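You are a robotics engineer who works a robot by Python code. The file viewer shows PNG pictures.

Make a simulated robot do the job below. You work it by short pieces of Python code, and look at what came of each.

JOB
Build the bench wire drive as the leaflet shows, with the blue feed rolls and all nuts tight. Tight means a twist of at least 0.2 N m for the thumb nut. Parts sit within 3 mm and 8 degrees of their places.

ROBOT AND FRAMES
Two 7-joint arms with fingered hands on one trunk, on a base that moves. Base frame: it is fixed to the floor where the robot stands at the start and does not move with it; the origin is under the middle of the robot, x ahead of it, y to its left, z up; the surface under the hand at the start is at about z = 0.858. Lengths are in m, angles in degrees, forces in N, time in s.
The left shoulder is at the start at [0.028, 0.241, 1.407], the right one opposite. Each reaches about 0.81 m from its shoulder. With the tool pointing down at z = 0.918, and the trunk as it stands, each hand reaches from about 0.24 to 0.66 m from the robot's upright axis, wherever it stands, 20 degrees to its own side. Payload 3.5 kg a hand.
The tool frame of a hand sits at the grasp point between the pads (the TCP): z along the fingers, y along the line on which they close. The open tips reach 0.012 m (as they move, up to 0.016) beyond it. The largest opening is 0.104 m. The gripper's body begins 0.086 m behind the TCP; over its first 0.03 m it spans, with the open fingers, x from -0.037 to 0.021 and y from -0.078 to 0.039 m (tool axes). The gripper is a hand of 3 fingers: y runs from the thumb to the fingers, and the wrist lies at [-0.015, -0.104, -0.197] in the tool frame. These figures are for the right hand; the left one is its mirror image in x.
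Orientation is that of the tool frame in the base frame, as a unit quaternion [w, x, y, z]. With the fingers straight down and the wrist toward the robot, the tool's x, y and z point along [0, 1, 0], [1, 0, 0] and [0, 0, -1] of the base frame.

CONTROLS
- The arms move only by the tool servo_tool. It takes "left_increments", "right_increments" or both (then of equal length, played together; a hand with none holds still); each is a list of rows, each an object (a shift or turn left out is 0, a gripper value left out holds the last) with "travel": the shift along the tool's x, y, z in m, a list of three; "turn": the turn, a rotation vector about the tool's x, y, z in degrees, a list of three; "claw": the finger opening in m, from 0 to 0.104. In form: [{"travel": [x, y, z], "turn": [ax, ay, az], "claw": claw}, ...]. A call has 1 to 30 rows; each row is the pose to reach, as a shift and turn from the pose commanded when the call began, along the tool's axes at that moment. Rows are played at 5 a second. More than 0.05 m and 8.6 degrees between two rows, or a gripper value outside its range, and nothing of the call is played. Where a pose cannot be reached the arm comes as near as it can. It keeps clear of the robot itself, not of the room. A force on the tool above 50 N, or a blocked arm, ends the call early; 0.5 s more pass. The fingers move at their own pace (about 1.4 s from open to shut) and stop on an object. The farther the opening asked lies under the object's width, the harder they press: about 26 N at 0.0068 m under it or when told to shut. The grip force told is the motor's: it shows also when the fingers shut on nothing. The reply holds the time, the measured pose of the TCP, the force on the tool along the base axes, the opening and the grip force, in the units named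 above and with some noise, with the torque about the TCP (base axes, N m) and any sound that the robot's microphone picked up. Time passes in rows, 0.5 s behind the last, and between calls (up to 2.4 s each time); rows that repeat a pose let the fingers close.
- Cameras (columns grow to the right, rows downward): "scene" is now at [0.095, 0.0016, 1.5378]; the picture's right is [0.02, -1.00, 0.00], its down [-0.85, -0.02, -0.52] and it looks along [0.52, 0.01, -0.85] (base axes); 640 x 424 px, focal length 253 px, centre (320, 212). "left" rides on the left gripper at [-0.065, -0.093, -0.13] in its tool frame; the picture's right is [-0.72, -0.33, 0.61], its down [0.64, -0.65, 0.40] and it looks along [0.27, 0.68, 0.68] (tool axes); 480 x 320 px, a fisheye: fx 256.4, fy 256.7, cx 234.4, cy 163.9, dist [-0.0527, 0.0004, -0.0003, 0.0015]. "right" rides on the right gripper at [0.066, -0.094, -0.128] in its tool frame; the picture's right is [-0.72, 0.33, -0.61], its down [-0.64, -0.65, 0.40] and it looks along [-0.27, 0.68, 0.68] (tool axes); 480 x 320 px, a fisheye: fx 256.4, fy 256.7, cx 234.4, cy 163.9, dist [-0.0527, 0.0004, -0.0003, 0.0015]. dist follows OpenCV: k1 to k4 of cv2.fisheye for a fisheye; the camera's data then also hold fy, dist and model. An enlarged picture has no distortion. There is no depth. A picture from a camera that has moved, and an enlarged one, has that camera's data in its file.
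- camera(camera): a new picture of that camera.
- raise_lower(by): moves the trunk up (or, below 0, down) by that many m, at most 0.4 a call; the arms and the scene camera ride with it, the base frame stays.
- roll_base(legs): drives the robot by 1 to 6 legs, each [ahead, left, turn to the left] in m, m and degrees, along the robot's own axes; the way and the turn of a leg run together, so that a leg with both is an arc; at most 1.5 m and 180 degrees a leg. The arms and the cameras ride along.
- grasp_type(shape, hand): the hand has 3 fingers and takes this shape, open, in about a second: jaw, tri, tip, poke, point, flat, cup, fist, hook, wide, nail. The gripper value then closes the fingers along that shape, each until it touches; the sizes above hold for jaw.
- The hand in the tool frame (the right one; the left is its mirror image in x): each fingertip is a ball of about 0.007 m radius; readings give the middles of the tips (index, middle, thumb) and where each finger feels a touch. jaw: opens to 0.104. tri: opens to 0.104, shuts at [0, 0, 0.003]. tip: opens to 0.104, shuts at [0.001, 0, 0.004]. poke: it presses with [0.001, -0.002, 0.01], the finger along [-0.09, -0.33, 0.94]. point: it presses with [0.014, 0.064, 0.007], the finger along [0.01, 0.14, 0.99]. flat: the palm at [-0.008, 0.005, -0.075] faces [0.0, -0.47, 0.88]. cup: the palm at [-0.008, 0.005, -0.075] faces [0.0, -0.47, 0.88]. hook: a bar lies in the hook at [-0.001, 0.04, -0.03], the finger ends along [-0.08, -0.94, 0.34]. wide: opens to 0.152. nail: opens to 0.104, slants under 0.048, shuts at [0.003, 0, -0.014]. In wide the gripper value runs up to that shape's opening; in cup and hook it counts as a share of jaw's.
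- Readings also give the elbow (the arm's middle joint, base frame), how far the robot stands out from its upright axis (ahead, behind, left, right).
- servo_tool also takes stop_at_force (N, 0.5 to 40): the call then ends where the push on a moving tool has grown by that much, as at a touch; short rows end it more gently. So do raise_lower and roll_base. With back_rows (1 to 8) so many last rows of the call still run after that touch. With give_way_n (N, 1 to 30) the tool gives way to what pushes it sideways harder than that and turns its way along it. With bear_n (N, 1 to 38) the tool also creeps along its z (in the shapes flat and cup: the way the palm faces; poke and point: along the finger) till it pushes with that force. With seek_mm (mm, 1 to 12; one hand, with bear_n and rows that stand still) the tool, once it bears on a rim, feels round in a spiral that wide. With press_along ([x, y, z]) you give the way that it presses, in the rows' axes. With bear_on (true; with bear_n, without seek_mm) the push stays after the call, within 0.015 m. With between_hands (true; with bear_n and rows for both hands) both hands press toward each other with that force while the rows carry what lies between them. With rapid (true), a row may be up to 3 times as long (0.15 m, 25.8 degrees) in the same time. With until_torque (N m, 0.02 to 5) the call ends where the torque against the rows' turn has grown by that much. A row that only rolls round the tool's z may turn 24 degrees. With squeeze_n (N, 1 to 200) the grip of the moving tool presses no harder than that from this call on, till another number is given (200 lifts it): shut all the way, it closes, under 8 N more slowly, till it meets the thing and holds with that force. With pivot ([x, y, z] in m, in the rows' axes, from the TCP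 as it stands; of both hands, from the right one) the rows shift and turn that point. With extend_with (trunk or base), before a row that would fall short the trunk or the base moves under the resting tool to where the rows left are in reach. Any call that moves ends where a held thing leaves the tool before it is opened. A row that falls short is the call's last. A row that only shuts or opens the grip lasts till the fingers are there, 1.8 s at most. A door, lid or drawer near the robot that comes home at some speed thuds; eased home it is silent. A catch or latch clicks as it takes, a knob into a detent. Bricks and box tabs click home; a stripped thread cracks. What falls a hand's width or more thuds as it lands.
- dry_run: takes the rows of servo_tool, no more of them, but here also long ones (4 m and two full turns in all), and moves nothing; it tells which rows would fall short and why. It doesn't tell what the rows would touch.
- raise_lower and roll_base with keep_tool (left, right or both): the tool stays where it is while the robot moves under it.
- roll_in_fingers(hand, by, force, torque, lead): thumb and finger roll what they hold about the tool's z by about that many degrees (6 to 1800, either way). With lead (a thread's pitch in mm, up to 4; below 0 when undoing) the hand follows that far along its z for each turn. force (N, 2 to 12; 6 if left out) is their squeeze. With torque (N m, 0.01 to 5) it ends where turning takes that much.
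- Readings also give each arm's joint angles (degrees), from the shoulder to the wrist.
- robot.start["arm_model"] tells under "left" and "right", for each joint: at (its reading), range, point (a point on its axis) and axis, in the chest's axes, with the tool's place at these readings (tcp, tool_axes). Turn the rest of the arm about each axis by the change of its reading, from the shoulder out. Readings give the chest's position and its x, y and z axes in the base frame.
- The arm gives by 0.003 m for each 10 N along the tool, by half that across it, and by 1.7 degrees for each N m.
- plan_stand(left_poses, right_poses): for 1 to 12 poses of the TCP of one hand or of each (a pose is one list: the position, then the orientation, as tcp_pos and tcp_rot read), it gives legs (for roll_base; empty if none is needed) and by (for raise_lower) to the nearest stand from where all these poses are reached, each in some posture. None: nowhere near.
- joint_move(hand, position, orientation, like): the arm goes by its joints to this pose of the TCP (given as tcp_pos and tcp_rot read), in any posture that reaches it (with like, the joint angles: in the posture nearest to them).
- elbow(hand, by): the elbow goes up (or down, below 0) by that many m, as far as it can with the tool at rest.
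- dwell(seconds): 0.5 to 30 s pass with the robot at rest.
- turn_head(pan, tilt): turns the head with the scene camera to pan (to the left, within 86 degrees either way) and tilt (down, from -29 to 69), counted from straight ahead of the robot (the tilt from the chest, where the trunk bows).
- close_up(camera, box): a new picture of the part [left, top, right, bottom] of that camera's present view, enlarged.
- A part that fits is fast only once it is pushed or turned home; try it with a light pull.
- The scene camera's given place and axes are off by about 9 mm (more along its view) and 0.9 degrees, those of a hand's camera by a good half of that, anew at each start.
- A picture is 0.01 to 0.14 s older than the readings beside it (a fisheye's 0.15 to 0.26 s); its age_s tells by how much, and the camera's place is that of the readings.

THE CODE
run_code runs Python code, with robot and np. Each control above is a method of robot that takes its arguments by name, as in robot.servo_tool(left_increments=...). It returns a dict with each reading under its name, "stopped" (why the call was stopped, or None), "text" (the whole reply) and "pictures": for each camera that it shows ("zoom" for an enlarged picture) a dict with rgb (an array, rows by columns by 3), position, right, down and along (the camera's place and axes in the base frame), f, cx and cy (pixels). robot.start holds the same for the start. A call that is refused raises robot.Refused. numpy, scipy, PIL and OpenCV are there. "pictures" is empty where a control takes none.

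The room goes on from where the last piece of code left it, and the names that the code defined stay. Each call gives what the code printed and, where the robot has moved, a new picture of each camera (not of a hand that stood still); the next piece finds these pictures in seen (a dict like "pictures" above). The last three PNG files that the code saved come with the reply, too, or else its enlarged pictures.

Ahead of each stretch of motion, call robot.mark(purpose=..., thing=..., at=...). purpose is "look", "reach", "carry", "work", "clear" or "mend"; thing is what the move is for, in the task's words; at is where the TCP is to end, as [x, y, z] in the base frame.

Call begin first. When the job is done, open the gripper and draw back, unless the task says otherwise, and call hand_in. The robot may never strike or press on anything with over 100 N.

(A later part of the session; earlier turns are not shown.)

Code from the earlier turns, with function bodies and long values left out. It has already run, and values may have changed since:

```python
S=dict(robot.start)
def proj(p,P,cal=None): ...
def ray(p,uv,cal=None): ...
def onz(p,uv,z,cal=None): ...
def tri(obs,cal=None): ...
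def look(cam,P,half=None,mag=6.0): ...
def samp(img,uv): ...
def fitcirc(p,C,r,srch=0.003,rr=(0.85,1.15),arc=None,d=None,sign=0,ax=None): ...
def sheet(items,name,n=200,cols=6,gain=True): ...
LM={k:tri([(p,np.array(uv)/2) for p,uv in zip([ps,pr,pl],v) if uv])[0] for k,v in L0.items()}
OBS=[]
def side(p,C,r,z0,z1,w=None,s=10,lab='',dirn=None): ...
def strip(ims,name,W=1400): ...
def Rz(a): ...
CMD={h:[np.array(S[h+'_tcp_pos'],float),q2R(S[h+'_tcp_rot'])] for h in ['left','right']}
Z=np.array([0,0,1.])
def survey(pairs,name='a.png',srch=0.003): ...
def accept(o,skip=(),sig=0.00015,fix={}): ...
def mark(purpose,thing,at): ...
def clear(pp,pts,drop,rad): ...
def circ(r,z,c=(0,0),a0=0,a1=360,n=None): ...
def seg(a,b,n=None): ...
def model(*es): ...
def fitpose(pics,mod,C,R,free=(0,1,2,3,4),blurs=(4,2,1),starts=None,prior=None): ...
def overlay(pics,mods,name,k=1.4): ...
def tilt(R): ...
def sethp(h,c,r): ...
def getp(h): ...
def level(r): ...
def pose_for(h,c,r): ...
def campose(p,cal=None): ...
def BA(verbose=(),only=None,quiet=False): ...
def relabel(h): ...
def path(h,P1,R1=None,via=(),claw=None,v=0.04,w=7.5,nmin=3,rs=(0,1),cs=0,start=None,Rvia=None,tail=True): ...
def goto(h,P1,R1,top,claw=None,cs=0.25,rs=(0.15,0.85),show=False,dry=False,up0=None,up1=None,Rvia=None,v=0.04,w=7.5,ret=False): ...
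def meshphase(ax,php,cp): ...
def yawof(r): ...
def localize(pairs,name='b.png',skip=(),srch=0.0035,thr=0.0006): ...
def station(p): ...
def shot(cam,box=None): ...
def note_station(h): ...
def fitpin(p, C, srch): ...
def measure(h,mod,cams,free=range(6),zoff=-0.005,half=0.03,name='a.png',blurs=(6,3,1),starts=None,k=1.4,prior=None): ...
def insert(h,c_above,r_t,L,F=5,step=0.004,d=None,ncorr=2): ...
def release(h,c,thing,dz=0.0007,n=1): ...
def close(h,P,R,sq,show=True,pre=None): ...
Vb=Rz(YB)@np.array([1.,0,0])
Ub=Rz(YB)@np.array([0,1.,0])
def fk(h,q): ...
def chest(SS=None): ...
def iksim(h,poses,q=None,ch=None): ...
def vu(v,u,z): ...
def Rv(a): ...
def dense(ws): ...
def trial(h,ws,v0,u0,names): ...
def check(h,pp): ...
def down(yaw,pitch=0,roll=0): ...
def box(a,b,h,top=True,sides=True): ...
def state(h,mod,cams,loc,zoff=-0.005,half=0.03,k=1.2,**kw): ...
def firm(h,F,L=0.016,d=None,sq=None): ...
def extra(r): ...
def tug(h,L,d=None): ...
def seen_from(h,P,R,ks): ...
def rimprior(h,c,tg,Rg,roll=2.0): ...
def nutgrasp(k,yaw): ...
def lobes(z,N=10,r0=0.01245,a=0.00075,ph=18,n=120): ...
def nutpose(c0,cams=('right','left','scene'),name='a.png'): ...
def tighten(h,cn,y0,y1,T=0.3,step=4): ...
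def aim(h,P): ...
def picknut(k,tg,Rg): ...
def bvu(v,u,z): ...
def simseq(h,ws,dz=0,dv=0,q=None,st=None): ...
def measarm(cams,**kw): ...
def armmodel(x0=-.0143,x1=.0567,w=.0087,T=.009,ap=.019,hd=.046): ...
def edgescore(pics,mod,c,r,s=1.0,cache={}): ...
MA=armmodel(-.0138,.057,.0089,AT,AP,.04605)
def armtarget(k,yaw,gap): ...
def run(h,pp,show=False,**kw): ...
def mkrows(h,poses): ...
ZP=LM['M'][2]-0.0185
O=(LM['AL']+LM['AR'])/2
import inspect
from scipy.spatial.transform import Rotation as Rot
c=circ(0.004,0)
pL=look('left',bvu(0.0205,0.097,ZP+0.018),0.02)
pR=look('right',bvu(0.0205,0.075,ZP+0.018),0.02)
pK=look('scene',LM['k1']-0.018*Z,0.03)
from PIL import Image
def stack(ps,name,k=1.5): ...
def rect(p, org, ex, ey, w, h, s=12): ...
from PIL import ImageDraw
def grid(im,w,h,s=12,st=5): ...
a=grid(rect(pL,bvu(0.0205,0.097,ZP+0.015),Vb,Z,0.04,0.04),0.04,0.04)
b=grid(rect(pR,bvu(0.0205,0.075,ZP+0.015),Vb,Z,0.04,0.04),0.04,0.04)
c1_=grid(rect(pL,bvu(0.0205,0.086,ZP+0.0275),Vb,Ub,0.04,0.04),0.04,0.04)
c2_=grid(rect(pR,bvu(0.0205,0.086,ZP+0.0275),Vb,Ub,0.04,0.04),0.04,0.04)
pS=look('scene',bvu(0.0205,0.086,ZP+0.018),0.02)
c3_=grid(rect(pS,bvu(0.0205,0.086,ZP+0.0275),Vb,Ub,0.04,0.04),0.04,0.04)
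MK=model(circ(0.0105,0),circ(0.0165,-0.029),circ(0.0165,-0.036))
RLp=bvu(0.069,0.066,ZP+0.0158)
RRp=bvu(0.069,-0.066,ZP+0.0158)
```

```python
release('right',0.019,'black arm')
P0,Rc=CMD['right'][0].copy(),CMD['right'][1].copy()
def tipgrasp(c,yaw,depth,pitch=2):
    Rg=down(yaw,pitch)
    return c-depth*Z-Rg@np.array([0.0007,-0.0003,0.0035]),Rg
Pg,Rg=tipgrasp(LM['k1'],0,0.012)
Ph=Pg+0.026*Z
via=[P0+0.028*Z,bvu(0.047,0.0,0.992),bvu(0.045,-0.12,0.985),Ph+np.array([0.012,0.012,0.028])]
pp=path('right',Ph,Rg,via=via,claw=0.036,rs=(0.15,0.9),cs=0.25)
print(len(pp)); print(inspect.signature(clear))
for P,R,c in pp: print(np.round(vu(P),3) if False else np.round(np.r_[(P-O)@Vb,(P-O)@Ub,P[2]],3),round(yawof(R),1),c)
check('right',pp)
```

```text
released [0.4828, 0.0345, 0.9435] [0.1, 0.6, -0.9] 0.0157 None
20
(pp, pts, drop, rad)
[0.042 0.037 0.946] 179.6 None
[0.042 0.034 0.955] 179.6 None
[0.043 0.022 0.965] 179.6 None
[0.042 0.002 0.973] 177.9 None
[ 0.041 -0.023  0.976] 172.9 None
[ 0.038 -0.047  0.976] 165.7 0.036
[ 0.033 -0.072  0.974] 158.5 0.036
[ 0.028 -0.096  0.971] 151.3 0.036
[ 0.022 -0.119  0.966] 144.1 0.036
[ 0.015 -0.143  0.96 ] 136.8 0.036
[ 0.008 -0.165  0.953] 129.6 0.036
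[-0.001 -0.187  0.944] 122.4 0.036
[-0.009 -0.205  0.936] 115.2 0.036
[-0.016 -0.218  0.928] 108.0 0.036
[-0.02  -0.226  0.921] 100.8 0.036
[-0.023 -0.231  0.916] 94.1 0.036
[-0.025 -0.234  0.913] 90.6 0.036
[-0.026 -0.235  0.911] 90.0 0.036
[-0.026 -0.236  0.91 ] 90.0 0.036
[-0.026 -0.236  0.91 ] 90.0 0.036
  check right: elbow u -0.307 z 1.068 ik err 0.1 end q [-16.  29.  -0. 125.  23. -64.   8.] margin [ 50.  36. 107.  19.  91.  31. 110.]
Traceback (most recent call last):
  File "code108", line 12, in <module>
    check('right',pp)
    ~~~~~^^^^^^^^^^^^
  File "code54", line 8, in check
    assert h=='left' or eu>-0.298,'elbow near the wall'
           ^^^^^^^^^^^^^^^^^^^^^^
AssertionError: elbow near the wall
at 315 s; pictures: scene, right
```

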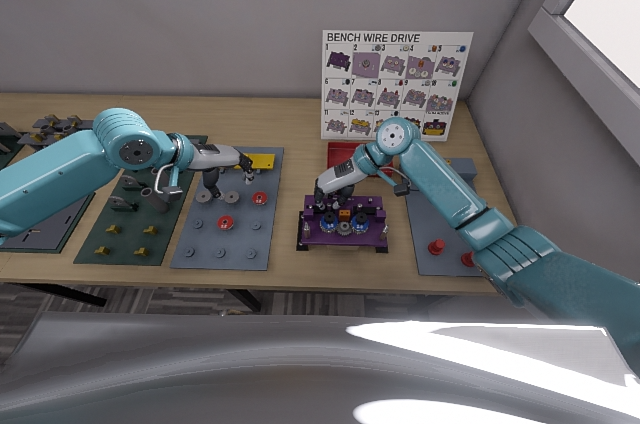

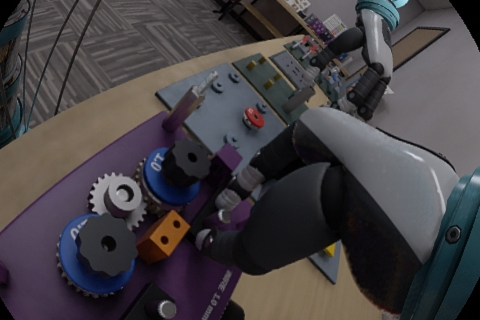

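```python
def showp(pp):
    for P,R,c in pp: print(np.round(np.r_[(P-O)@Vb,(P-O)@Ub,P[2]]*1000),round(yawof(R)-90,1),c)
Pg,Rg=tipgrasp(LM['k1'],-15,0.012)
Ph=Pg+0.026*Z
pp=goto('right',Ph,Rg,0.992,claw=0.036,rs=(0.12,0.72),ret=True)
showp(pp); check('right',pp)
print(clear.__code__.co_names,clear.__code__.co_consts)
```

```text
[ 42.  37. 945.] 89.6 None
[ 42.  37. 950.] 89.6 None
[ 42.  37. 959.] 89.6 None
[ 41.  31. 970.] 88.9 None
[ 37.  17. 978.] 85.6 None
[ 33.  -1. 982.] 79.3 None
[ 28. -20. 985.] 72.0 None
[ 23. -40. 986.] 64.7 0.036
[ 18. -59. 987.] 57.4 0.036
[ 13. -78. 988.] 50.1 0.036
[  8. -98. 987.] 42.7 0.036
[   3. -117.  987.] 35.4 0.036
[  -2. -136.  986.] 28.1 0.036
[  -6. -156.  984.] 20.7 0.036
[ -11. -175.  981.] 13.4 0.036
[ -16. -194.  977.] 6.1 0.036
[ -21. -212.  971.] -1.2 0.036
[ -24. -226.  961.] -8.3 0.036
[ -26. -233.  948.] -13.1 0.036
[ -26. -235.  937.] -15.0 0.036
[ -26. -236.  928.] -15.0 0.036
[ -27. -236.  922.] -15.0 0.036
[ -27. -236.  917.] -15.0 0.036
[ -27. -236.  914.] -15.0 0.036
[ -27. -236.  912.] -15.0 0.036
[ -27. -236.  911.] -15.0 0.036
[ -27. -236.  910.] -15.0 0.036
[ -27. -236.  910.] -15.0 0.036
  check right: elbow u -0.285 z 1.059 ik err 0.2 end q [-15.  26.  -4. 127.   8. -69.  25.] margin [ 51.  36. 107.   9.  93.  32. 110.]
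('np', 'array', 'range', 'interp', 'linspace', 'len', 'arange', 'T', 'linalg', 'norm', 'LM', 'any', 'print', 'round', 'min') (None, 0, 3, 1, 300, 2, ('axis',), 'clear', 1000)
at 315 s; pictures: none, as the robot has not moved
```

```python
mark('reach','red knob',Pg)
run('right',pp)
localize({'right':['k1','n2','n4','c1','z1'],'scene':['SL','SR','n5','n6','k1']}); relabel('right')
p1=look('right',LM['k1']-0.015*Z,0.028); p2=look('scene',LM['k1']-0.015*Z,0.028)
overlay([p1,p2],[(MK,LM['k1'],np.eye(3))],'a.png',k=1.4)
```

```text
check right: elbow u -0.285 z 1.059 ik err 0.2 end q [-15.  26.  -4. 127.   8. -69.  25.] margin [ 51.  36. 107.   9.  93.  32. 110.]
right 28 rows t 321.0 [0.3704, -0.2233, 0.9131] F [0.2, 0.2, -0.1] open 0.0318 0.0 []
rms mm 0.210 n 487 cost 762 dof 1071 bad: [('right', 895, 'k1', np.float64(0.53)), ('right', 897, 'n4', np.float64(2.94)), ('right', 898, 'c1', np.float64(2.42)), ('right', 899, 'z1', np.float64(0.86))]
drop right n4 2.94
rms mm 0.169 n 486 cost 687 dof 1069 bad: [('right', 898, 'c1', np.float64(2.74))]
drop right c1 2.74
rms mm 0.113 n 485 cost 618 dof 1067 bad: []
right est-cmd [-0.22 -0.51  0.69] [-0.18  0.21 -0.05] stn rot [0.01 0.01 0.02]
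at 321 s; pictures: scene, right, b.png, a.png
```

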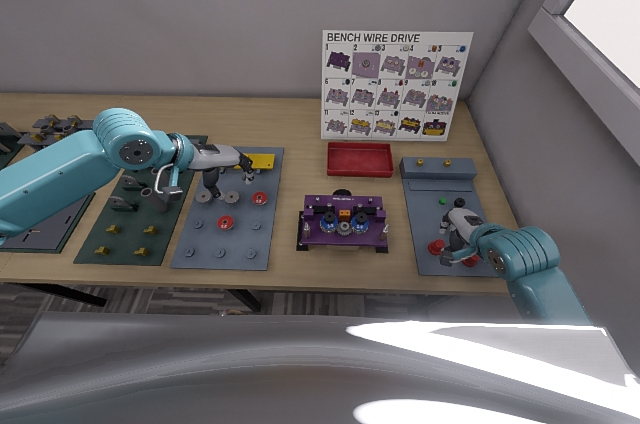

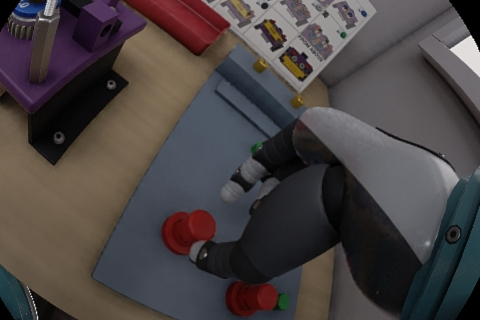

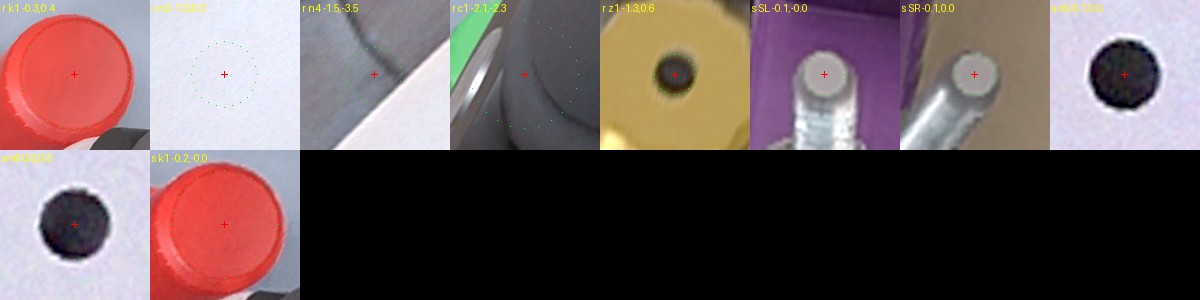

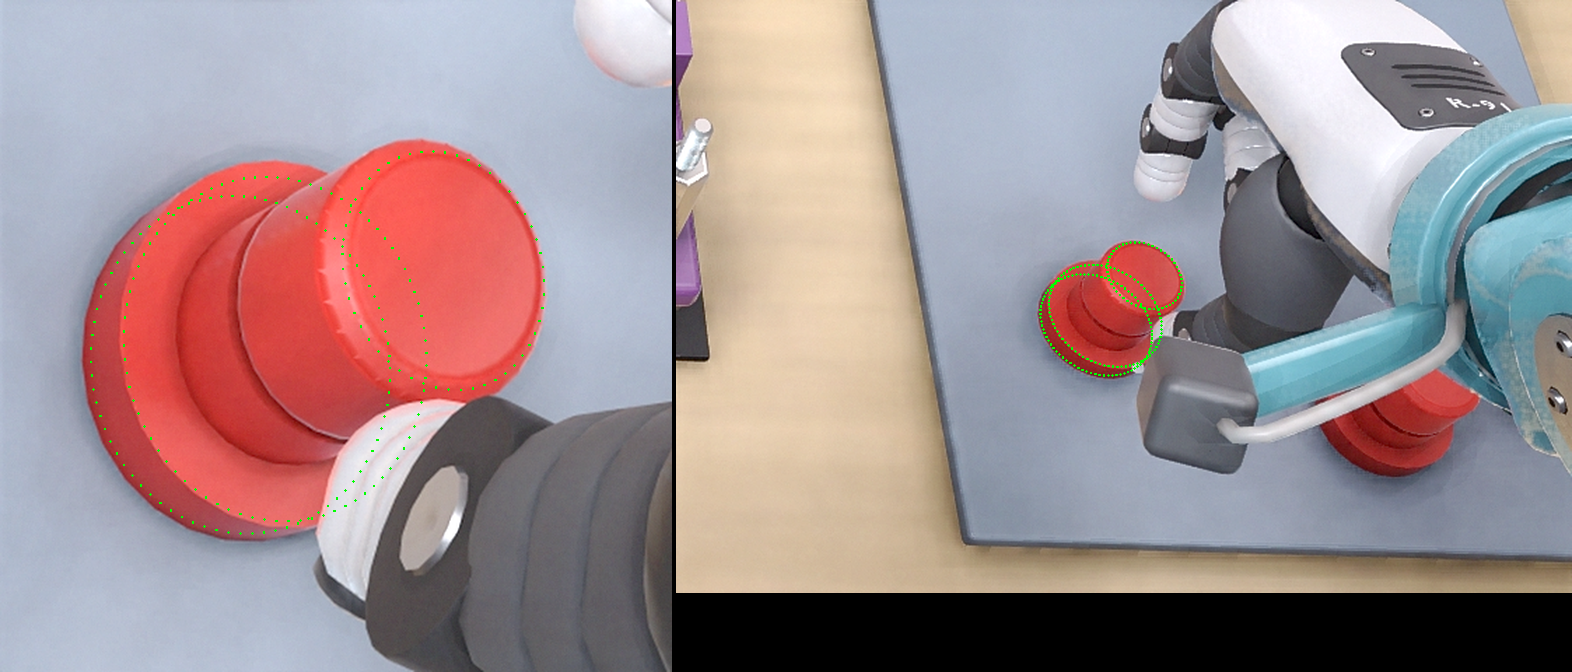

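```python
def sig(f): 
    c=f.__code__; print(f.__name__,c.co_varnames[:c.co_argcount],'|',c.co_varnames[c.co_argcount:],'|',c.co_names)
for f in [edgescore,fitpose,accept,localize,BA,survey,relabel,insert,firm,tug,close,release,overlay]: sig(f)
```

```text
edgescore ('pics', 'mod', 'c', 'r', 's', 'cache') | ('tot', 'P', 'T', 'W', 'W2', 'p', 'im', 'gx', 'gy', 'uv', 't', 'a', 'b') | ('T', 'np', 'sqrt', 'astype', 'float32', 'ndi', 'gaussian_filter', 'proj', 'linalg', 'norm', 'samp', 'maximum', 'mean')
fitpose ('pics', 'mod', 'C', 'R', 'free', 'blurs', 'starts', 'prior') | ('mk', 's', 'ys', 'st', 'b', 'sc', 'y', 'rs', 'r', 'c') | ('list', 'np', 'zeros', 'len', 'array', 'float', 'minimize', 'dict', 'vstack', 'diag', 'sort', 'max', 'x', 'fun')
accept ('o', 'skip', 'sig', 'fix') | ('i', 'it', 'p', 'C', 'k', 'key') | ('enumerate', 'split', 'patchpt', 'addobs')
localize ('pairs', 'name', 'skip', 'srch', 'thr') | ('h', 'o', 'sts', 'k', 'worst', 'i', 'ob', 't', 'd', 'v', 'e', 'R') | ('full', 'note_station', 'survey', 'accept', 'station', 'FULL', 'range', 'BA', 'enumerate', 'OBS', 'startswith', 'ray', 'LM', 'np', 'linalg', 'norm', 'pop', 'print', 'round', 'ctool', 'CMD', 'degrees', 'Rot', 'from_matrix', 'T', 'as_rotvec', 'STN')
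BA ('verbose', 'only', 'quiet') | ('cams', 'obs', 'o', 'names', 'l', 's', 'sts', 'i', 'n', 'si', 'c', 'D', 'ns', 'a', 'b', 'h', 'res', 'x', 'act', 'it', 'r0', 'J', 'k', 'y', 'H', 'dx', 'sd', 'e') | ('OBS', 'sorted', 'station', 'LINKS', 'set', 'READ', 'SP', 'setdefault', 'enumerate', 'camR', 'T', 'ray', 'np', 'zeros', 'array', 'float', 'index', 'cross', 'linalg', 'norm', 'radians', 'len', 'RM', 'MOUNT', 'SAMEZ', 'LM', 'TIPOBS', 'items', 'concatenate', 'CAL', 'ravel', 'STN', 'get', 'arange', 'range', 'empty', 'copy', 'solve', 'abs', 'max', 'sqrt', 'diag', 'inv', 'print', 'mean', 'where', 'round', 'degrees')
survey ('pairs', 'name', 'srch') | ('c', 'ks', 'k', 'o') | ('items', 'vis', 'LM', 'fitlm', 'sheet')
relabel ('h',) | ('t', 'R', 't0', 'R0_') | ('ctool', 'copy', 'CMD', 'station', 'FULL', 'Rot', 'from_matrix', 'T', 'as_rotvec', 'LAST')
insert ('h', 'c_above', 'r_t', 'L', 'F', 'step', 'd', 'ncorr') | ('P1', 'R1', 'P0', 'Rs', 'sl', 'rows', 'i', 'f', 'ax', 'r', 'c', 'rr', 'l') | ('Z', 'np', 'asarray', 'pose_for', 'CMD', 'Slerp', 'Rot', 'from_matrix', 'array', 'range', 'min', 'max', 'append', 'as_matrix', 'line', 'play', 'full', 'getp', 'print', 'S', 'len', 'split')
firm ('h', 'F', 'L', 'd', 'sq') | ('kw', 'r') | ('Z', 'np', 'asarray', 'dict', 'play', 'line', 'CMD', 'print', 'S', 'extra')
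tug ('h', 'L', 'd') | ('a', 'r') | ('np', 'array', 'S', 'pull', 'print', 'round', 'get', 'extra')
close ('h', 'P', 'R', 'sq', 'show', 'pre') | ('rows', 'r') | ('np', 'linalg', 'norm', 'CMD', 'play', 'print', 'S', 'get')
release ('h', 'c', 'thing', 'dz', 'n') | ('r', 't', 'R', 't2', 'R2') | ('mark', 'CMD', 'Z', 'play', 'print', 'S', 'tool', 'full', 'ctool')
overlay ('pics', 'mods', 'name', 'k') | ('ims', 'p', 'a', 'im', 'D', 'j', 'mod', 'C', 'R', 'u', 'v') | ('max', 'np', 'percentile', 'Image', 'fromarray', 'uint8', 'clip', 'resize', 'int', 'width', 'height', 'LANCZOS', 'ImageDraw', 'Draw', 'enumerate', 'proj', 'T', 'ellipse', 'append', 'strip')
at 321 s; pictures: none, as the robot has not moved
```

```python
print([ (o.keys() if isinstance(o,dict) else [type(x).__name__ for x in o]) for o in OBS[-1:]])
def obsname(o):
    return [x for x in (o.values() if isinstance(o,dict) else o) if isinstance(x,str)]
for i in range(len(OBS)-9,len(OBS)): 
    o=OBS[i]; print(i,obsname(o), [x['cam'] for x in (o.values() if isinstance(o,dict) else o) if isinstance(x,dict)])
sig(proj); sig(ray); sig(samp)
```

```text
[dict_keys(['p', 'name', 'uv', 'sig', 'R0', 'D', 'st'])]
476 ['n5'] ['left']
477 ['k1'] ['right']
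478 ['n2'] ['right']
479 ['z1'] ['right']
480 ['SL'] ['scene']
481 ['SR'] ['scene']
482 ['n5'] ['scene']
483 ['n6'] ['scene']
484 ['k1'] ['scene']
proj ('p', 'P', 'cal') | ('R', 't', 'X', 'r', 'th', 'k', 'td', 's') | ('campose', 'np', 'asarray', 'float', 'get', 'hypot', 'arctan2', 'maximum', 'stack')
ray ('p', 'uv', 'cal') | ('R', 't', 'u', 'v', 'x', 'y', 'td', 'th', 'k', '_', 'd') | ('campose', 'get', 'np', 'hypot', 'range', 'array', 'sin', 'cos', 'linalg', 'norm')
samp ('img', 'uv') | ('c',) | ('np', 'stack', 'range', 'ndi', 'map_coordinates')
at 321 s; pictures: none, as the robot has not moved
```

```python
OBS.pop(478); localize({'right':['k1','z1','z2'],'scene':['k1']}); relabel('right')
import scipy.ndimage as ndi, cv2
from scipy.optimize import minimize
_GC={}
def grads(p,b):
    key=(p['id'],b)
    if key not in _GC:
        if len(_GC)>60:_GC.clear()
        im=np.sqrt(p['rgb'].astype(np.float32))*16
        g=cv2.GaussianBlur(im,(0,0),b)
        _GC[key]=(cv2.Sobel(g,cv2.CV_32F,1,0,ksize=1)/2,cv2.Sobel(g,cv2.CV_32F,0,1,ksize=1)/2)
    return _GC[key]
def campos(p): 
    R,t=campose(p,None) if campose.__code__.co_argcount>1 else campose(p); return t
def bil(img,uv):
    return cv2.remap(img,uv[:,0].astype(np.float32)[None],uv[:,1].astype(np.float32)[None],cv2.INTER_LINEAR,borderValue=0)[0]
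class Rev:
    """turned part: cyl=[(r,z0,z1)], rings=[(r,z)], sil=[(r,z0,z1)]"""
    def __init__(s,cyl,rings,sil): s.cyl,s.rings,s.sil=cyl,rings,sil
    def pts(s,cam,ds=0.0012,sel=None):
        P=[];T=[]
        for r,z in s.rings:
            n=60; a=np.arange(n)*2*np.pi/n
            P.append(np.c_[r*np.cos(a),r*np.sin(a),np.full(n,z)]);T.append(np.c_[-np.sin(a),np.cos(a),0*a])
        d=np.hypot(cam[0],cam[1]);a0=np.arctan2(cam[1],cam[0])
        for r,z0,z1 in s.sil:
            zz=np.linspace(z0,z1,12)
            for sg in(-1,1):
                a=a0+sg*np.arccos(min(1,r/d))
                P.append(np.c_[np.full(12,r*np.cos(a)),np.full(12,r*np.sin(a)),zz]);T.append(np.tile([0,0,1.],(12,1)))
        return np.vstack(P),np.vstack(T)
    def visible(s,cam):
        P,T=s.pts(cam); D=cam-P; D/=np.linalg.norm(D,axis=1)[:,None]
        ok=np.ones(len(P),bool)
        for t in np.arange(0.0008,0.06,0.0006):
            Q=P+t*D; rr=np.hypot(Q[:,0],Q[:,1])
            for r,z0,z1 in s.cyl: ok&=~((rr<r-0.0002)&(Q[:,2]>min(z0,z1)+0.0001)&(Q[:,2]<max(z0,z1)-0.0001))
        return ok
def escore(p,W,TW,b):
    gx,gy=grads(p,b); uv=proj(p,W); t=proj(p,W+TW*1e-4)-uv; t/=np.linalg.norm(t,axis=1)[:,None]+1e-12
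    a=bil(gx,uv);bb=bil(gy,uv)
    nrm=np.linalg.norm(a*(-t[:,1:2])+bb*t[:,0:1],axis=1); tn=np.linalg.norm(a*t[:,0:1]+bb*t[:,1:2],axis=1)
    return np.sqrt(np.maximum(nrm-0.7*tn,0)*b+0.02)
def colmask(p,kind,grow=9):
    hsv=cv2.cvtColor(cv2.GaussianBlur(p['rgb'],(0,0),1.2),cv2.COLOR_RGB2HSV).astype(int);H,Sx,V=hsv[...,0],hsv[...,1],hsv[...,2]
    m={'red':((H<8)|(H>172))&(Sx>110)&(V>25),'green':(H>45)&(H<85)&(Sx>90)&(V>20),'yellow':(H>17)&(H<34)&(Sx>130)&(V>30),'brass':(H>14)&(H<34)&(Sx>110)&(V>30),None:V>=0}[kind]
    return cv2.dilate(m.astype(np.uint8),np.ones((grow,grow),np.uint8)).astype(np.float32)
def fitrev(pics,mk,par,C,R,free=(0,1,2,3,4),pfree=(),kind=None,blurs=(4,2,1.2),name='a.png',k=1.2,prior=None):
    par=np.array(par,float);C=np.array(C);R=np.array(R);free=list(free);pfree=list(pfree)
    cams=[campos(p) for p in pics]; masks=[colmask(p,kind) for p in pics]
    def unpack(y):
        x=np.zeros(6);x[free]=y[:len(free)];q=par.copy();q[pfree]+=y[len(free):]*1e-3
        return C+x[:3]*1e-3,R@Rot.from_rotvec(np.radians(x[3:]*2)).as_matrix(),q
    y=np.zeros(len(free)+len(pfree))
    for b in blurs:
        c,r,q=unpack(y);m=mk(q);sel=[]
        for p,cm,mm in zip(pics,cams,masks):
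            cl=r.T@(cm-c);ok=m.visible(cl);P,T=m.pts(cl)
            if b<=2: ok&=bil(mm,proj(p,c+P@r.T))>0.5
            sel.append(ok)
        def sc(y):
            c,r,q=unpack(y);m=mk(q);tot=0
            for p,cm,ok in zip(pics,cams,sel):
                if ok.sum()<5: continue
                P,T=m.pts(r.T@(cm-c)); tot+=escore(p,c+P[ok]@r.T,T[ok]@r.T,b).sum()/100
            return -tot+(prior(c,r) if prior else 0)
        st=0.25*b/2
        o=minimize(sc,y,method='Nelder-Mead',options=dict(initial_simplex=np.vstack([y,y+np.eye(len(y))*st]),xatol=0.01,fatol=1e-4,maxfev=2500));y=o.x
    c,r,q=unpack(y);m=mk(q);ims=[]
    for p,cm,ok in zip(pics,cams,sel):
        a=p['rgb'].astype(float);a=np.clip(a*230/max(60,np.percentile(a,98)),0,255).astype(np.uint8)
        I=Image.fromarray(a).resize((int(a.shape[1]*k),int(a.shape[0]*k)),Image.LANCZOS);D=ImageDraw.Draw(I)
        P,T=m.pts(r.T@(cm-c))
        for u,v in (proj(p,c+P[ok]@r.T)+0.5)*k: D.ellipse([u-1,v-1,u+1,v+1],fill=(0,255,255) if kind=='green' else (0,255,0))
        ims.append(np.array(I))
    if name: stack(ims,name,1.0)
    return c,r,q,-o.fun
def mkK(q):
    rt,rb,rf,zf,rc,zg=q
    return Rev([(rb,zg,-0.0015),(rt,-0.0015,0),(rc,zf,zg),(rf,-0.036,zf)],[(rt,0),(rf,zf),(rf,-0.036),(rc,zf),(rb,zg)],[(rb,zg,-0.002),(rf,-0.036,zf)])
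p1=look('right',LM['k1']-0.015*Z,0.028); p2=look('scene',LM['k1']-0.015*Z,0.028)
qK=[0.0098,0.0113,0.0173,-0.0285,0.0122,-0.0185]
ck,rk,qK,s=fitrev([p1,p2],mkK,qK,LM['k1'],np.eye(3),free=(0,1,2),pfree=range(6),kind='red')
print((ck-LM['k1'])*1000,qK*1000,s)
```

```text
rms mm 0.110 n 488 cost 608 dof 1073 bad: []
right est-cmd [-0.35  0.15  0.28] [-0.01  0.04 -0.04] stn rot [-0.05  0.02  0.02]
[ 0.6239 -0.3959 -2.1904] [ 11.6373  11.3063  17.4586 -27.1812  11.9381 -16.1121] 15.395739210123192
at 321 s; pictures: b.png, a.png
```

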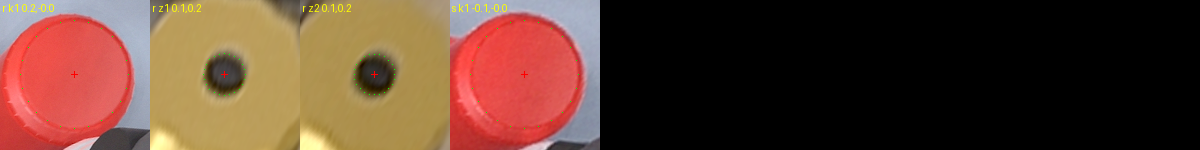

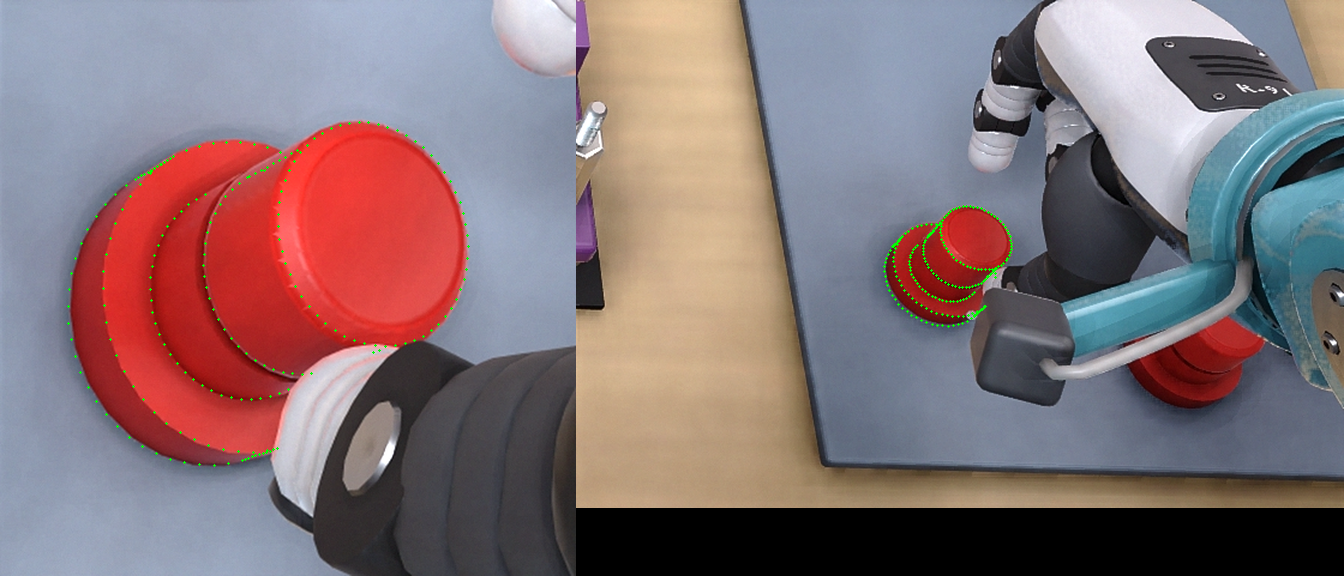

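```python
def mkK(q):
    rt,rb,rf,zf,rc,zg,zc,zb=q
    return Rev([(rb,zg,zc),(rt,zc,0),(rc,zf,zg),(rf,zb,zf)],[(rt,0),(rb,zc),(rf,zf),(rf,zb),(rc,zf),(rb,zg)],[(rb,zg,zc),(rf,zb,zf)])
qK=[0.0098,0.0114,0.0174,-0.0283,0.012,-0.0175,-0.0014,-0.036]
ck,rk,qK,s=fitrev([p1,p2,pK],mkK,qK,LM['k1'],np.eye(3),free=(0,1),pfree=range(8),kind='red',blurs=(2,1.2,1.2))
print((ck-LM['k1'])*1000,qK*1000,s)
```

```text
[ 0.302  -0.0154  0.    ] [ 10.2679  11.7312  17.5502 -28.2496  12.0093 -16.6955  -1.9164 -36.2065] 31.42248491806188
at 321 s; pictures: none, as the robot has not moved
```

View a.png

```text
The path a.png is not an absolute path, it should start with `/`. Maybe you meant /a.png?
```

```python
KH=0.0362
Pg,Rg=tipgrasp(ck,-15,0.011)
mark('reach','red knob',Pg)
run('right',path('right',Pg,Rg,v=0.01,nmin=5))
close('right',Pg,Rg,12)
localize({'right':['z1','z2']}); relabel('right')
print(S['right_fingertips'],S['right_touch'])
p1=look('right',ck-0.015*Z,0.028); p2=look('scene',ck-0.015*Z,0.028)
c,r,_,s=fitrev([p1,p2],mkK,qK,ck,np.eye(3),free=(0,1,3,4),kind='red')
print((c-ck)*1000,tilt(r),s); sethp('right',c,r)
```

```text
check right: elbow u -0.245 z 1.060 ik err 0.1 end q [-16.  26.  -5. 123.   6. -64.  26.] margin [ 50.  49. 142.  17. 157.  47. 146.]
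right 5 rows t 322.3 [0.3696, -0.2228, 0.8855] F [-0.7, 0.3, 0.0] open 0.0318 0.1 []
grip 0.0183 12.2 F [0.3, 0.0, -0.6] tips [[-0.0004, 0.0162, 0.0037], [-0.0095, -0.0038, -0.0532], [0.0006, -0.0176, 0.0036]] touch [[0.0006, 0.0118, 0.0044], None, [-0.0013, -0.012, 0.0026]] None
rms mm 0.110 n 490 cost 612 dof 1080 bad: []
right est-cmd [-0.8   0.26 -0.61] [-0.19  0.28 -0.03] stn rot [-0.04 -0.05  0.01]
[[-0.0004, 0.0162, 0.0037], [-0.0095, -0.0038, -0.0532], [0.0006, -0.0176, 0.0036]] [[0.0006, 0.0118, 0.0044], None, [-0.0013, -0.012, 0.0026]]
[ 0.2515 -0.932   0.    ] (np.float64(1.03), np.float64(-0.01)) 15.710817913780328
in hand [-0.21  1.39 -8.06] tilt (np.float64(2.77), np.float64(-0.01))
at 324 s; pictures: scene, right, b.png, a.png
```

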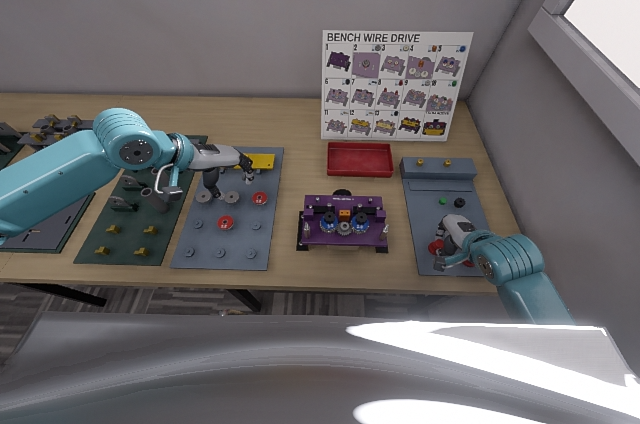

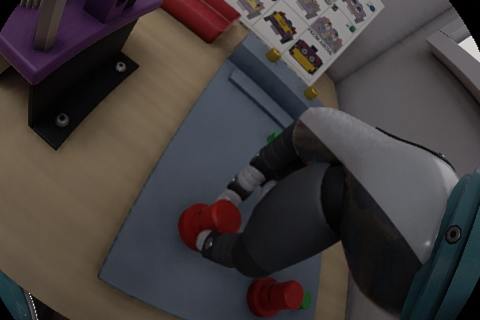

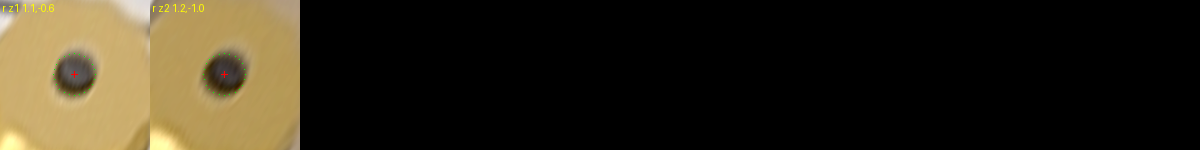

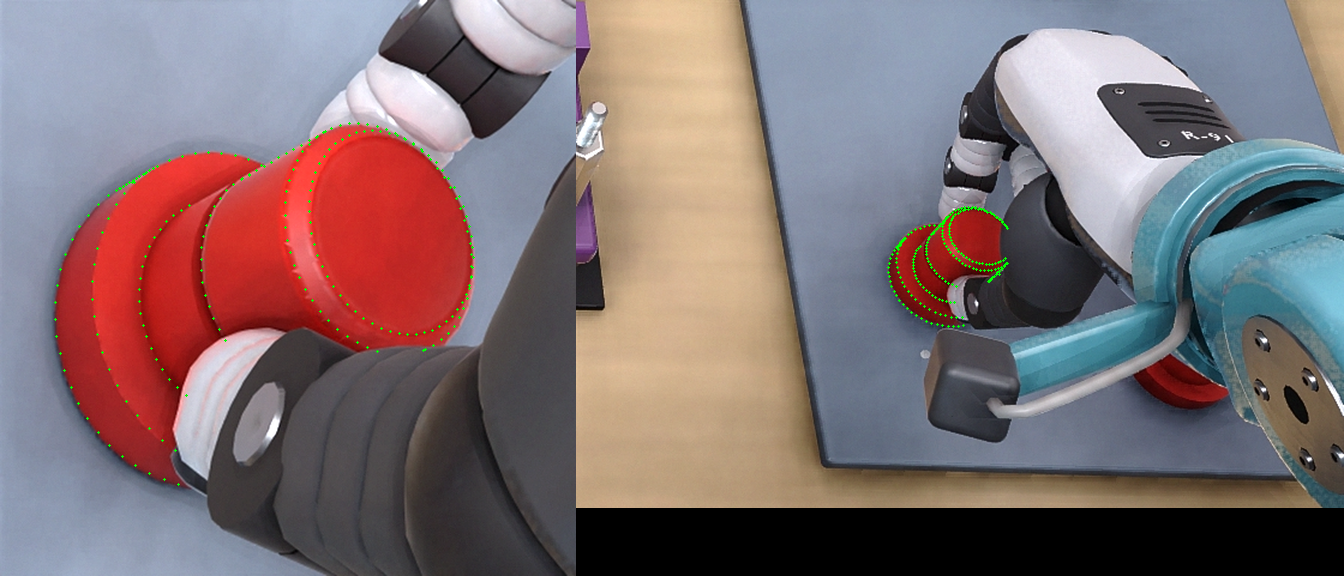

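```python
def above(h,cpos,yaw,raxis=None):
    """tool pose that puts the held turned part upright at cpos, with the tool at about this yaw"""
    c,r=getp(h); Rt=CMD[h][1]
    r1=level(r); y0=yawof(level(r)@r.T@Rt)-90
    r1=Rz(yaw-y0)@r1
    return pose_for(h,np.array(cpos),r1),r1
(P1,R1),rT=above('right',LM['RL']+(KH+0.006)*Z,68)
print(P1,yawof(R1)-90,tilt(-R1))
pp=goto('right',P1,R1,1.006,rs=(0.3,0.92),ret=True)
showp(pp); check('right',pp)
```

```text
[0.5139 0.0576 0.9691] 68.0 (np.float64(-1.04), np.float64(-2.57))
[ -27. -236.  888.] -15.0 None
[ -27. -236.  897.] -15.0 None
[ -27. -236.  913.] -15.0 None
[ -26. -234.  934.] -15.0 None
[ -24. -225.  959.] -15.0 None
[ -17. -205.  977.] -15.0 None
[  -9. -180.  987.] -15.0 None
[  -1. -154.  993.] -12.8 None
[   7. -128.  997.] -6.9 None
[  16. -101. 1000.] 0.4 None
[  24.  -74. 1001.] 7.8 None
[  33.  -48. 1001.] 15.1 None
[  41.  -21. 1001.] 22.4 None
[  50.    6. 1000.] 29.7 None
[ 57.  28. 998.] 37.1 None
[ 62.  46. 995.] 44.4 None
[ 66.  58. 990.] 51.7 None
[ 68.  64. 983.] 59.0 None
[ 69.  65. 976.] 65.2 None
[ 69.  65. 972.] 67.9 None
[ 69.  65. 970.] 68.0 None
[ 69.  65. 969.] 68.0 None
[ 69.  65. 969.] 68.0 None
  check right: elbow u -0.249 z 1.041 ik err 0.2 end q [ 38.   8. -39.  87.  52. -77. -36.] margin [ 50.  31. 108.   7. 112.  21. 136.]
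at 324 s; pictures: none, as the robot has not moved
```

```python
mark('carry','red knob',P1)
run('right',pp)
def measrev(h,mk,q,cams,kind,zoff,half,free=(0,1,2,3,4),blurs=(5,3,1.5),k=1.0,prior=None):
    c,r=getp(h); ps=[look(cm,c+r@np.array([0,0,zoff]),half) for cm in cams]
    c2,r2,_,s=fitrev(ps,mk,q,c,r,free=free,kind=kind,blurs=blurs,k=k,prior=prior)
    print('part',c2,'moved',np.round((c2-c)*1000,2),'axis',np.round(np.degrees(r2[:,2]),2),'score %.2f'%s); sethp(h,c2,r2)
    return c2,r2,ps
localize({'right':['n5','o3','SL','r1','r2'],'scene':['SL','SR','n5','n6'],'left':['SL','r1','r2','n5']}); relabel('right')
c,r,ps=measrev('right',mkK,qK,['right','scene','left'],'red',-0.02,0.03)
print('bottom off',np.round((c-KH*r[:,2]-LM['RL'])*1000,2))
```

```text
check right: elbow u -0.249 z 1.041 ik err 0.2 end q [ 38.   8. -39.  87.  52. -77. -36.] margin [ 50.  31. 108.   7. 112.  21. 136.]
right 23 rows t 328.8 [0.5134, 0.0573, 0.9737] F [0.4, -0.3, 0.0] open 0.0183 12.0 []
rms mm 0.110 n 503 cost 633 dof 1109 bad: []
right est-cmd [ 0.3  -0.85  3.52] [ 0.24 -0.37  0.13] stn rot [ 0.01 -0.02  0.03]
left est-cmd [ 0.19  0.38 -0.32] [ 0.    0.03 -0.05] stn rot [0.03 0.11 0.04]
part [0.5141 0.0567 0.9819] moved [-0.62 -0.91  1.16] axis [-0.61 -1.1  57.28] score 28.99
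in hand [ 0.02  0.39 -9.29] tilt (np.float64(1.88), np.float64(-0.1))
bottom off [ 0.01 -1.09 10.7 ]
at 329 s; pictures: scene, right, b.png, a.png
```

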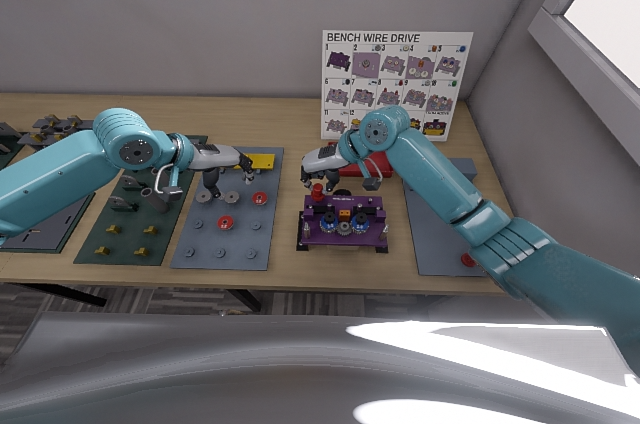

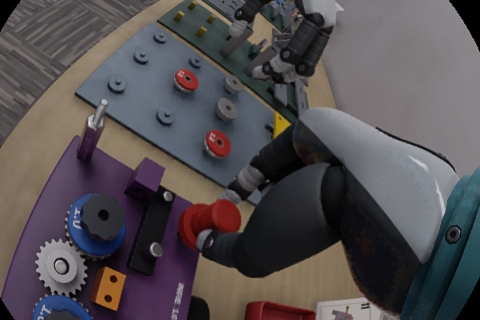

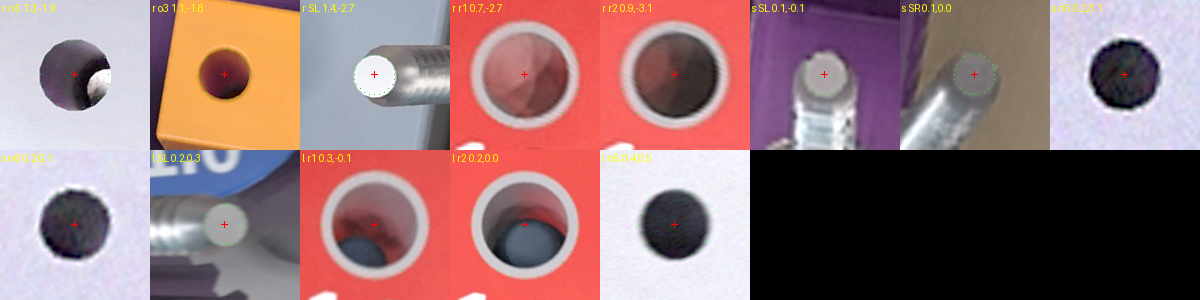

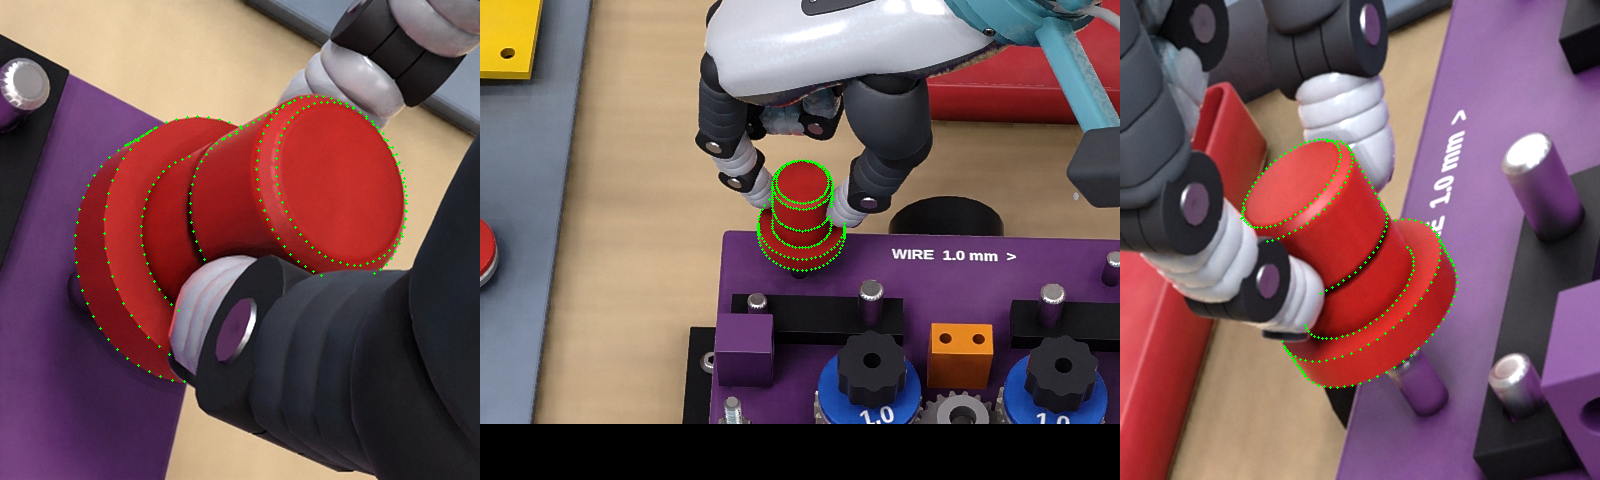

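```python
tgt=(LM['RL']+RLp)/2
mark('carry','red knob',CMD['right'][0]-0.026*Z)
insert('right',tgt+(KH+0.004)*Z,level(r),0.024,F=4,ncorr=3)
LOCK={'right':['n5','o3','SL','r1','r2'],'scene':['SL','SR','n5','n6'],'left':['SL','r1','r2','n5']}
localize(LOCK); relabel('right')
c,r,ps=measrev('right',mkK,qK,['right','scene','left'],'red',-0.02,0.03)
print('bottom off',np.round((c-KH*r[:,2]-tgt)*1000,2),'above plate',(c[2]-KH-ZP)*1000)
```

```text
t 331.3 tcp [0.5135, 0.0585, 0.9473] F [-1.2, -0.5, -1.1] T [-0.01, 0.0, 0.04] part [0.5147 0.0564 0.9545] | stopped in row 9 (right hand): the force on the tool changed by as much as was asked; the commanded pose now lies on the row's line, as far along as the tool got of 9 ['heard: snap']
rms mm 0.110 n 516 cost 656 dof 1141 bad: []
right est-cmd [ 0.58 -0.09 -0.92] [ 0.01 -0.09  0.08] stn rot [ 0.12 -0.04 -0.02]
left est-cmd [ 0.32  0.27 -0.56] [ 0.03  0.02 -0.03] stn rot [-0.02  0.1   0.05]
part [0.514  0.0582 0.9555] moved [-0.12 -0.22 -0.15] axis [ 0.19 -0.45 57.29] score 27.96
in hand [ 0.05  0.13 -9.14] tilt (np.float64(1.76), np.float64(-0.26))
bottom off [ -0.5    0.21 -15.74] above plate 0.04963119061962562
at 331 s; pictures: scene, right, b.png, a.png
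```

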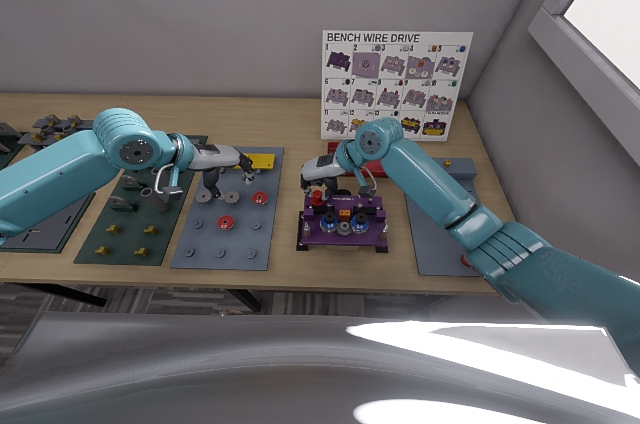

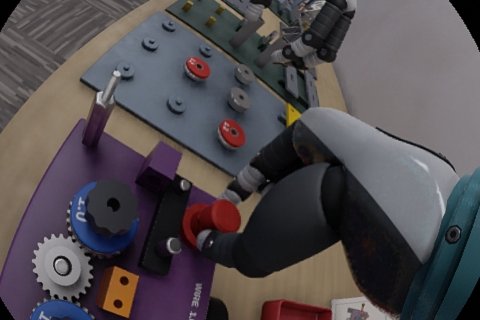

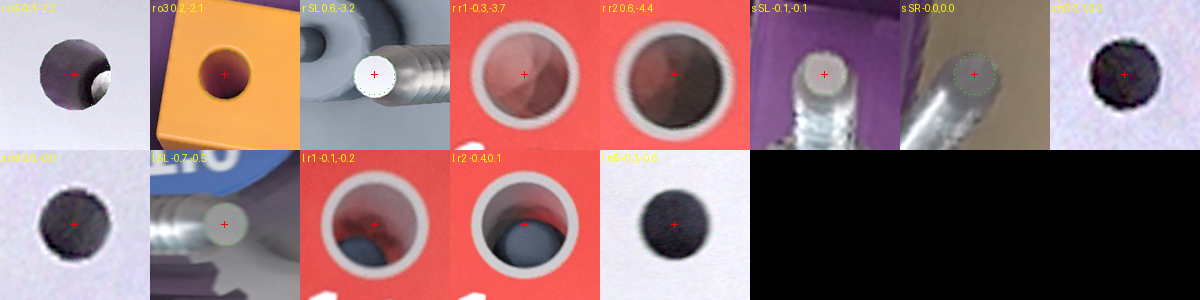

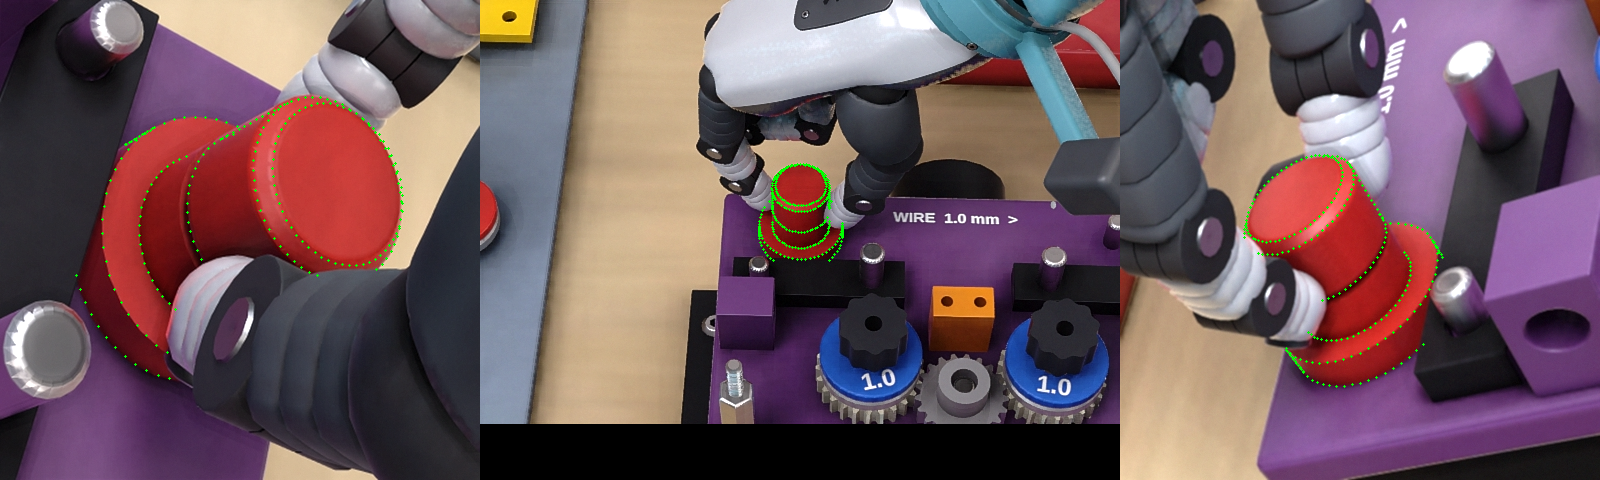

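```python
mark('work','red knob',CMD['right'][0]+0.002*Z)
tug('right',0.002)
localize(LOCK); relabel('right')
c,r,ps=measrev('right',mkK,qK,['right','scene','left'],'red',-0.02,0.03,blurs=(3,1.5))
print('above plate',(c[2]-KH-ZP)*1000)
```

```text
pull moved [1.  1.1 0.2] [-1.97, 0.72, -3.32] []
rms mm 0.110 n 529 cost 671 dof 1170 bad: []
right est-cmd [ 0.23 -0.08 -1.69] [ 0.01  0.05 -0.1 ] stn rot [-0.01 -0.02  0.01]
left est-cmd [ 0.2   0.42 -0.39] [ 0.    0.03 -0.05] stn rot [0.02 0.11 0.04]
part [0.514  0.0581 0.9555] moved [-0.21 -0.   -0.3 ] axis [ 0.24 -0.51 57.29] score 27.79
in hand [ 0.24  0.04 -8.85] tilt (np.float64(1.71), np.float64(-0.28))
above plate 0.06146542476814787
at 332 s; pictures: scene, b.png, a.png
```

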